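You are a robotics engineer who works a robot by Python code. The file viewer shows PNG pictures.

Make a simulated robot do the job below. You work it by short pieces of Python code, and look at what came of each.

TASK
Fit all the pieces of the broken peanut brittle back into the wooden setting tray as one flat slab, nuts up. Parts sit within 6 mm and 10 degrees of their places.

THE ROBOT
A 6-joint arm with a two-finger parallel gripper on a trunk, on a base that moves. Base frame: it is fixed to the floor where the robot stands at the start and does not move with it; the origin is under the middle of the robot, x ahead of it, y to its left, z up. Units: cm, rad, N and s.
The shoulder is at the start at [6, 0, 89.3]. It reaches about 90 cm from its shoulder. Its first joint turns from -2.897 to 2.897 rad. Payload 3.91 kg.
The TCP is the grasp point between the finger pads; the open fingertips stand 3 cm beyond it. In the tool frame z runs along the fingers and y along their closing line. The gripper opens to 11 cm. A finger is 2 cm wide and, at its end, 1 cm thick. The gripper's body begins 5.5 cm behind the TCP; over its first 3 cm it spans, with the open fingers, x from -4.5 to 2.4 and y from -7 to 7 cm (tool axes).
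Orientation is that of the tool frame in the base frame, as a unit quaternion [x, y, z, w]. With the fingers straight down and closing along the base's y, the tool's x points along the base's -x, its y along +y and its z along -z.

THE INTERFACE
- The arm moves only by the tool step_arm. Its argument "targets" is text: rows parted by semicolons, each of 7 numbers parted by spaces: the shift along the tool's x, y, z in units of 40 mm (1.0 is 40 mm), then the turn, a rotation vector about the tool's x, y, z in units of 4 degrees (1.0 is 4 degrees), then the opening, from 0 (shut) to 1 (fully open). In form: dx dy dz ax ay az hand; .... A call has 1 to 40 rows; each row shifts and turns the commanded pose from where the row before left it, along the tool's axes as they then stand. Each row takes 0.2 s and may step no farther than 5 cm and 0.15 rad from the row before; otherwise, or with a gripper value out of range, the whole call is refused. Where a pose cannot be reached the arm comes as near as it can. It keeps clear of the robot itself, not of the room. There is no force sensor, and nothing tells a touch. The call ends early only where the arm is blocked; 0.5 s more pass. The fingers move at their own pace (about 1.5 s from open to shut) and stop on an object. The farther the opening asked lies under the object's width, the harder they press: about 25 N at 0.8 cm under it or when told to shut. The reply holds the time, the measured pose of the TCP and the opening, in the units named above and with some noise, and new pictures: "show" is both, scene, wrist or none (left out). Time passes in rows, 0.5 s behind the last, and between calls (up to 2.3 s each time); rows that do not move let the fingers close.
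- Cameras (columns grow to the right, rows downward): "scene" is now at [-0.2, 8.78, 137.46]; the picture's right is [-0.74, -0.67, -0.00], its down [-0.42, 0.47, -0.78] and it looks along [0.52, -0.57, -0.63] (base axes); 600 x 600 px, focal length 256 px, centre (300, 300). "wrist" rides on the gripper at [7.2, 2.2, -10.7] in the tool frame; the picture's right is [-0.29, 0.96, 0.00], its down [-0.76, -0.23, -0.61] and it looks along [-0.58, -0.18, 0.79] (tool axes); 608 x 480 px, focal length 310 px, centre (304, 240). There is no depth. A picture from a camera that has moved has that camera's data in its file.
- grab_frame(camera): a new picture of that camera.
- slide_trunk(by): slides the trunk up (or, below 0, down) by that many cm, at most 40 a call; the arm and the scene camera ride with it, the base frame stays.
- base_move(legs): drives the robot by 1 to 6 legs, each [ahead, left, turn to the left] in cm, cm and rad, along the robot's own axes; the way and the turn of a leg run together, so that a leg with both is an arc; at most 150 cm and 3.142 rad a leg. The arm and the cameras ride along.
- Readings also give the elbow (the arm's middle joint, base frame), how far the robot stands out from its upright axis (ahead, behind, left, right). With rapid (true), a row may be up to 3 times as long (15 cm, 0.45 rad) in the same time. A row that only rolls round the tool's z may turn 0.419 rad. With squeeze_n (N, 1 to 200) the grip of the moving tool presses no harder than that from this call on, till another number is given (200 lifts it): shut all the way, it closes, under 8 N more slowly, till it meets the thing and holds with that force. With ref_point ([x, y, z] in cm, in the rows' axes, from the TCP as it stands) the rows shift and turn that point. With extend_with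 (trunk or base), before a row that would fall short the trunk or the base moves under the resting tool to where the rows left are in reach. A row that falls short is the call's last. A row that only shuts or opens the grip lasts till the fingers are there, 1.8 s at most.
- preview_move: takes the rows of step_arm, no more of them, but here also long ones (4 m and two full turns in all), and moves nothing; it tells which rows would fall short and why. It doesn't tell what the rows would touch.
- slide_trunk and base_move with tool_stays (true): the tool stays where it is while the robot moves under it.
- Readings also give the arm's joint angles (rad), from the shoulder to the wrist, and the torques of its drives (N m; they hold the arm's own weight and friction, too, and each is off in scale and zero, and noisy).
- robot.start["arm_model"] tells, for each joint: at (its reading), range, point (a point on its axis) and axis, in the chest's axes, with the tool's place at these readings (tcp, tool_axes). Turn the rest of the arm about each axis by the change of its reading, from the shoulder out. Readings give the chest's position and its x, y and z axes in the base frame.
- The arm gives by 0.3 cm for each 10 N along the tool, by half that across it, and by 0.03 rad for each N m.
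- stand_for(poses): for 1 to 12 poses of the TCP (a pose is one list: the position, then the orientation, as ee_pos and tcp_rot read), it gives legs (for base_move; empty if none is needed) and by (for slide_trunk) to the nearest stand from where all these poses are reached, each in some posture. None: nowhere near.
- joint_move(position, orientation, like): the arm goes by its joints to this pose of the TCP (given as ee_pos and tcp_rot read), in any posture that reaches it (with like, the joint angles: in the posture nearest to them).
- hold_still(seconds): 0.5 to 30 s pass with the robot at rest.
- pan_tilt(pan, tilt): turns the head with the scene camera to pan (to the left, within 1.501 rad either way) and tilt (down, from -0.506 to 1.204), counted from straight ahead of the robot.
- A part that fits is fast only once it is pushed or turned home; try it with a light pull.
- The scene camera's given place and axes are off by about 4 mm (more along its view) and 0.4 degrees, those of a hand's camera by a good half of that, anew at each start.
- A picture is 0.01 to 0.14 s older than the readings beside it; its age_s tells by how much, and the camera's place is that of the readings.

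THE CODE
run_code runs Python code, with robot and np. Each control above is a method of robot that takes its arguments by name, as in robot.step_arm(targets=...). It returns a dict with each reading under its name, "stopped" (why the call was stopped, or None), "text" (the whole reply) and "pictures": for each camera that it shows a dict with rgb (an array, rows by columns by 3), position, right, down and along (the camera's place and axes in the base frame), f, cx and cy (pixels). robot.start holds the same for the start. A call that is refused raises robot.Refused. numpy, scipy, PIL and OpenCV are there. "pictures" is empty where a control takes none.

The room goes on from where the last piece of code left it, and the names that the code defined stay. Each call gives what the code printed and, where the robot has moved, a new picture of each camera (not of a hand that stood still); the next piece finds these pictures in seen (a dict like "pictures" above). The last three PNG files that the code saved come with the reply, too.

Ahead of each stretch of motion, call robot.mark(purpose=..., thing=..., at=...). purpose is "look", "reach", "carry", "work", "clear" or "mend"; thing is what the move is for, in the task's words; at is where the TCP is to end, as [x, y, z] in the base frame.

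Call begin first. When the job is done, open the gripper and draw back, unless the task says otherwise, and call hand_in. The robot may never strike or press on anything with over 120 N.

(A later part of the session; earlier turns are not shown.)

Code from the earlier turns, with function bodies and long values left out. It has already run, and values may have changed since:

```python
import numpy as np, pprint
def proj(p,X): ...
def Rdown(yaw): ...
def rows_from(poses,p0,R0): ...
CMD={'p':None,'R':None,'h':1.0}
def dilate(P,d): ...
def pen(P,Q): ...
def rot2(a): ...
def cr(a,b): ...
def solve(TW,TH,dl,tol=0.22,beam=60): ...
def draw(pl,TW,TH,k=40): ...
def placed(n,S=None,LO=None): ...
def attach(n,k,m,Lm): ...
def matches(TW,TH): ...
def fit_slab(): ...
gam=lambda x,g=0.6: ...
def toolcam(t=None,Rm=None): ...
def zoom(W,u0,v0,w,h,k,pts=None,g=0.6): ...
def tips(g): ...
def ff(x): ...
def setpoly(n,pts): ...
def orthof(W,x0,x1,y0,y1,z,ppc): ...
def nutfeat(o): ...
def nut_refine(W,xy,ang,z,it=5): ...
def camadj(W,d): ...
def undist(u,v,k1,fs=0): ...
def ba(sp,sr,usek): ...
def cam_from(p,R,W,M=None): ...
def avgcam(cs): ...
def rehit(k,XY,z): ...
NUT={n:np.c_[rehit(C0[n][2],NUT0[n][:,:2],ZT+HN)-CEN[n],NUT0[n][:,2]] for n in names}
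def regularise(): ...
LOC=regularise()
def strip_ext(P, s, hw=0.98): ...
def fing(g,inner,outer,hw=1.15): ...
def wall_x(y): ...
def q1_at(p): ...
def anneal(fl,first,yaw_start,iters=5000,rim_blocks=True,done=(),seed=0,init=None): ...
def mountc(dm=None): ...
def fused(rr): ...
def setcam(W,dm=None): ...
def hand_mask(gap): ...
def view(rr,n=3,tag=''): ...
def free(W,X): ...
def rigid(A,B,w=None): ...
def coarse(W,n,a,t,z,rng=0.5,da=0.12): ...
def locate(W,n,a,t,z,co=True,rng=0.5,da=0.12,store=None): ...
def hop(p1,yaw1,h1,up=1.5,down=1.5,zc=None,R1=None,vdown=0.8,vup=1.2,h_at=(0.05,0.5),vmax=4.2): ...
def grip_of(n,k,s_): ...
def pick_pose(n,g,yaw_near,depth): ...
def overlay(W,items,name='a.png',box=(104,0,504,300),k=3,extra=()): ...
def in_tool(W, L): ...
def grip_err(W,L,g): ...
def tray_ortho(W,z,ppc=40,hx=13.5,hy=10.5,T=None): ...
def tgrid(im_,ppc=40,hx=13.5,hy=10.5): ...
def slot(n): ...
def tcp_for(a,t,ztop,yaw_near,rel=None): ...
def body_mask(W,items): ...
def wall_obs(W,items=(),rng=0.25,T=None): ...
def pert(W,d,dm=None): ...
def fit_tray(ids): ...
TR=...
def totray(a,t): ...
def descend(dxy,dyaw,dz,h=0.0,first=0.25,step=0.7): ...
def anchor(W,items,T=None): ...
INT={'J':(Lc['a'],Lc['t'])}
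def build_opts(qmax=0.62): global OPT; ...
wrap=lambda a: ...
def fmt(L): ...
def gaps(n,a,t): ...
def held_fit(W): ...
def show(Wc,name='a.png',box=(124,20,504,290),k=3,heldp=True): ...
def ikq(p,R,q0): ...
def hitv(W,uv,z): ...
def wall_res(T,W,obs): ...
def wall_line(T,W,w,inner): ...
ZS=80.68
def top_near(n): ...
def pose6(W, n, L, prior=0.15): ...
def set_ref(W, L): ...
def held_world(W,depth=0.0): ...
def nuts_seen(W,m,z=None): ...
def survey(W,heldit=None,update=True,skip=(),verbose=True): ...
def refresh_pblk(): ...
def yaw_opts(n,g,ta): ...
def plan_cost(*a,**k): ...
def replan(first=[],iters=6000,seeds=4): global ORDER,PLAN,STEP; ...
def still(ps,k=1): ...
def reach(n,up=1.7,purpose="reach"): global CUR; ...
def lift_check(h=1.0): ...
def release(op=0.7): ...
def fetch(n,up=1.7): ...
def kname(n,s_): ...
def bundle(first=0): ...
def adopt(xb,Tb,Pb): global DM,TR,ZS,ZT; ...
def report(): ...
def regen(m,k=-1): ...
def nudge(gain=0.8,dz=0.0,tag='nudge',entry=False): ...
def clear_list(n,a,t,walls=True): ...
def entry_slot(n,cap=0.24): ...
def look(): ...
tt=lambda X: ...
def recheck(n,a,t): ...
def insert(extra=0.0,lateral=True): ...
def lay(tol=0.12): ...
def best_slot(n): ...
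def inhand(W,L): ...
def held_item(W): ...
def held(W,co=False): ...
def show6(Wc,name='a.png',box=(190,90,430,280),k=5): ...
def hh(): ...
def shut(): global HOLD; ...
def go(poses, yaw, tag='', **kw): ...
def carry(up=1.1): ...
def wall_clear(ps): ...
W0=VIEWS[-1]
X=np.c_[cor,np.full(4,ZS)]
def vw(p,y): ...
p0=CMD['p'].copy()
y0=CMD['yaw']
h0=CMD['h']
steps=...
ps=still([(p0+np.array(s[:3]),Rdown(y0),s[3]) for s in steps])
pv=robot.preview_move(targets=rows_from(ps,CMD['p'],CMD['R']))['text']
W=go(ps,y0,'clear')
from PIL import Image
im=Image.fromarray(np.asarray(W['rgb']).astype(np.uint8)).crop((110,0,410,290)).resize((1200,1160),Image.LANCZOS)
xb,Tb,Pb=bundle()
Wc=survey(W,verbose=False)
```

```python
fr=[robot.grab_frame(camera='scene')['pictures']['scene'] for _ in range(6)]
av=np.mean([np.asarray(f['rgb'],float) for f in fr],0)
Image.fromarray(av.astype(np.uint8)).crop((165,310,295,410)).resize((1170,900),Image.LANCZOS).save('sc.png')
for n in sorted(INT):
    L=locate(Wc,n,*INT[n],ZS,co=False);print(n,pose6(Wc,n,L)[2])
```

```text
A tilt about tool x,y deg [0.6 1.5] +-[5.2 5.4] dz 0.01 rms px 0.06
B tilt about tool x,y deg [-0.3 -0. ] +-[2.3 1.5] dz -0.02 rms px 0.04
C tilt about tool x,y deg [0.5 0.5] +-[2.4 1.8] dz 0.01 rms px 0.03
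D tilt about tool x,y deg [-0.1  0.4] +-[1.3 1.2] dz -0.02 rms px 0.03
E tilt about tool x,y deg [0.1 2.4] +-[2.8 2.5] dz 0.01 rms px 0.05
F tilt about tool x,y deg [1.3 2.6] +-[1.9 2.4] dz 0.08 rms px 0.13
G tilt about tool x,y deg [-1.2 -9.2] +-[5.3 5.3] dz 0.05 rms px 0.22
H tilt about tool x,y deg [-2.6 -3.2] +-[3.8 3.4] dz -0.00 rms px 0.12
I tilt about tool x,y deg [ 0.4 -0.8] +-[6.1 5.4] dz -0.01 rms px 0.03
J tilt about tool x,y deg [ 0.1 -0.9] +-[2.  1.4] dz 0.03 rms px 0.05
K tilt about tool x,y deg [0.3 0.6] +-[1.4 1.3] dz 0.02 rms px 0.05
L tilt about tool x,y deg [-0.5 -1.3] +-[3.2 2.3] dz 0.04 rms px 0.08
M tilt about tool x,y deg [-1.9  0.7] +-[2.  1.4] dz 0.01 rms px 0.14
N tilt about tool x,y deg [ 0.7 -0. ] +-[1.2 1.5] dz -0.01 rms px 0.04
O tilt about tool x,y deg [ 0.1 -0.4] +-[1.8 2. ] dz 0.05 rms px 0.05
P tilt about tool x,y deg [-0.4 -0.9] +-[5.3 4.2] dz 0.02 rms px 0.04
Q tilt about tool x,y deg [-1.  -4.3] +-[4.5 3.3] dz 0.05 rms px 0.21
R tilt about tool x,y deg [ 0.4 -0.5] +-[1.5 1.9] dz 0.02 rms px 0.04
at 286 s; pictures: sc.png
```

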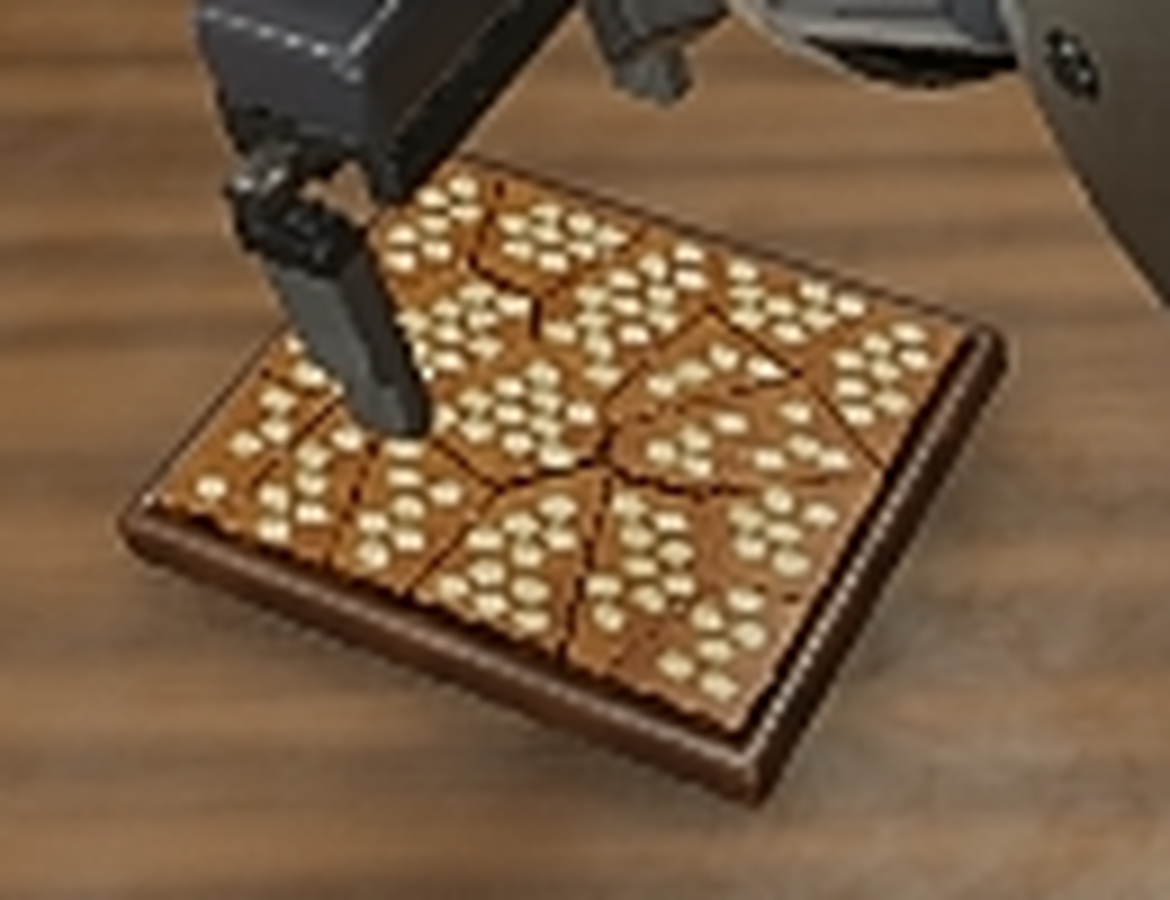

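Request:
hand_in()

```text
Handed in.
```

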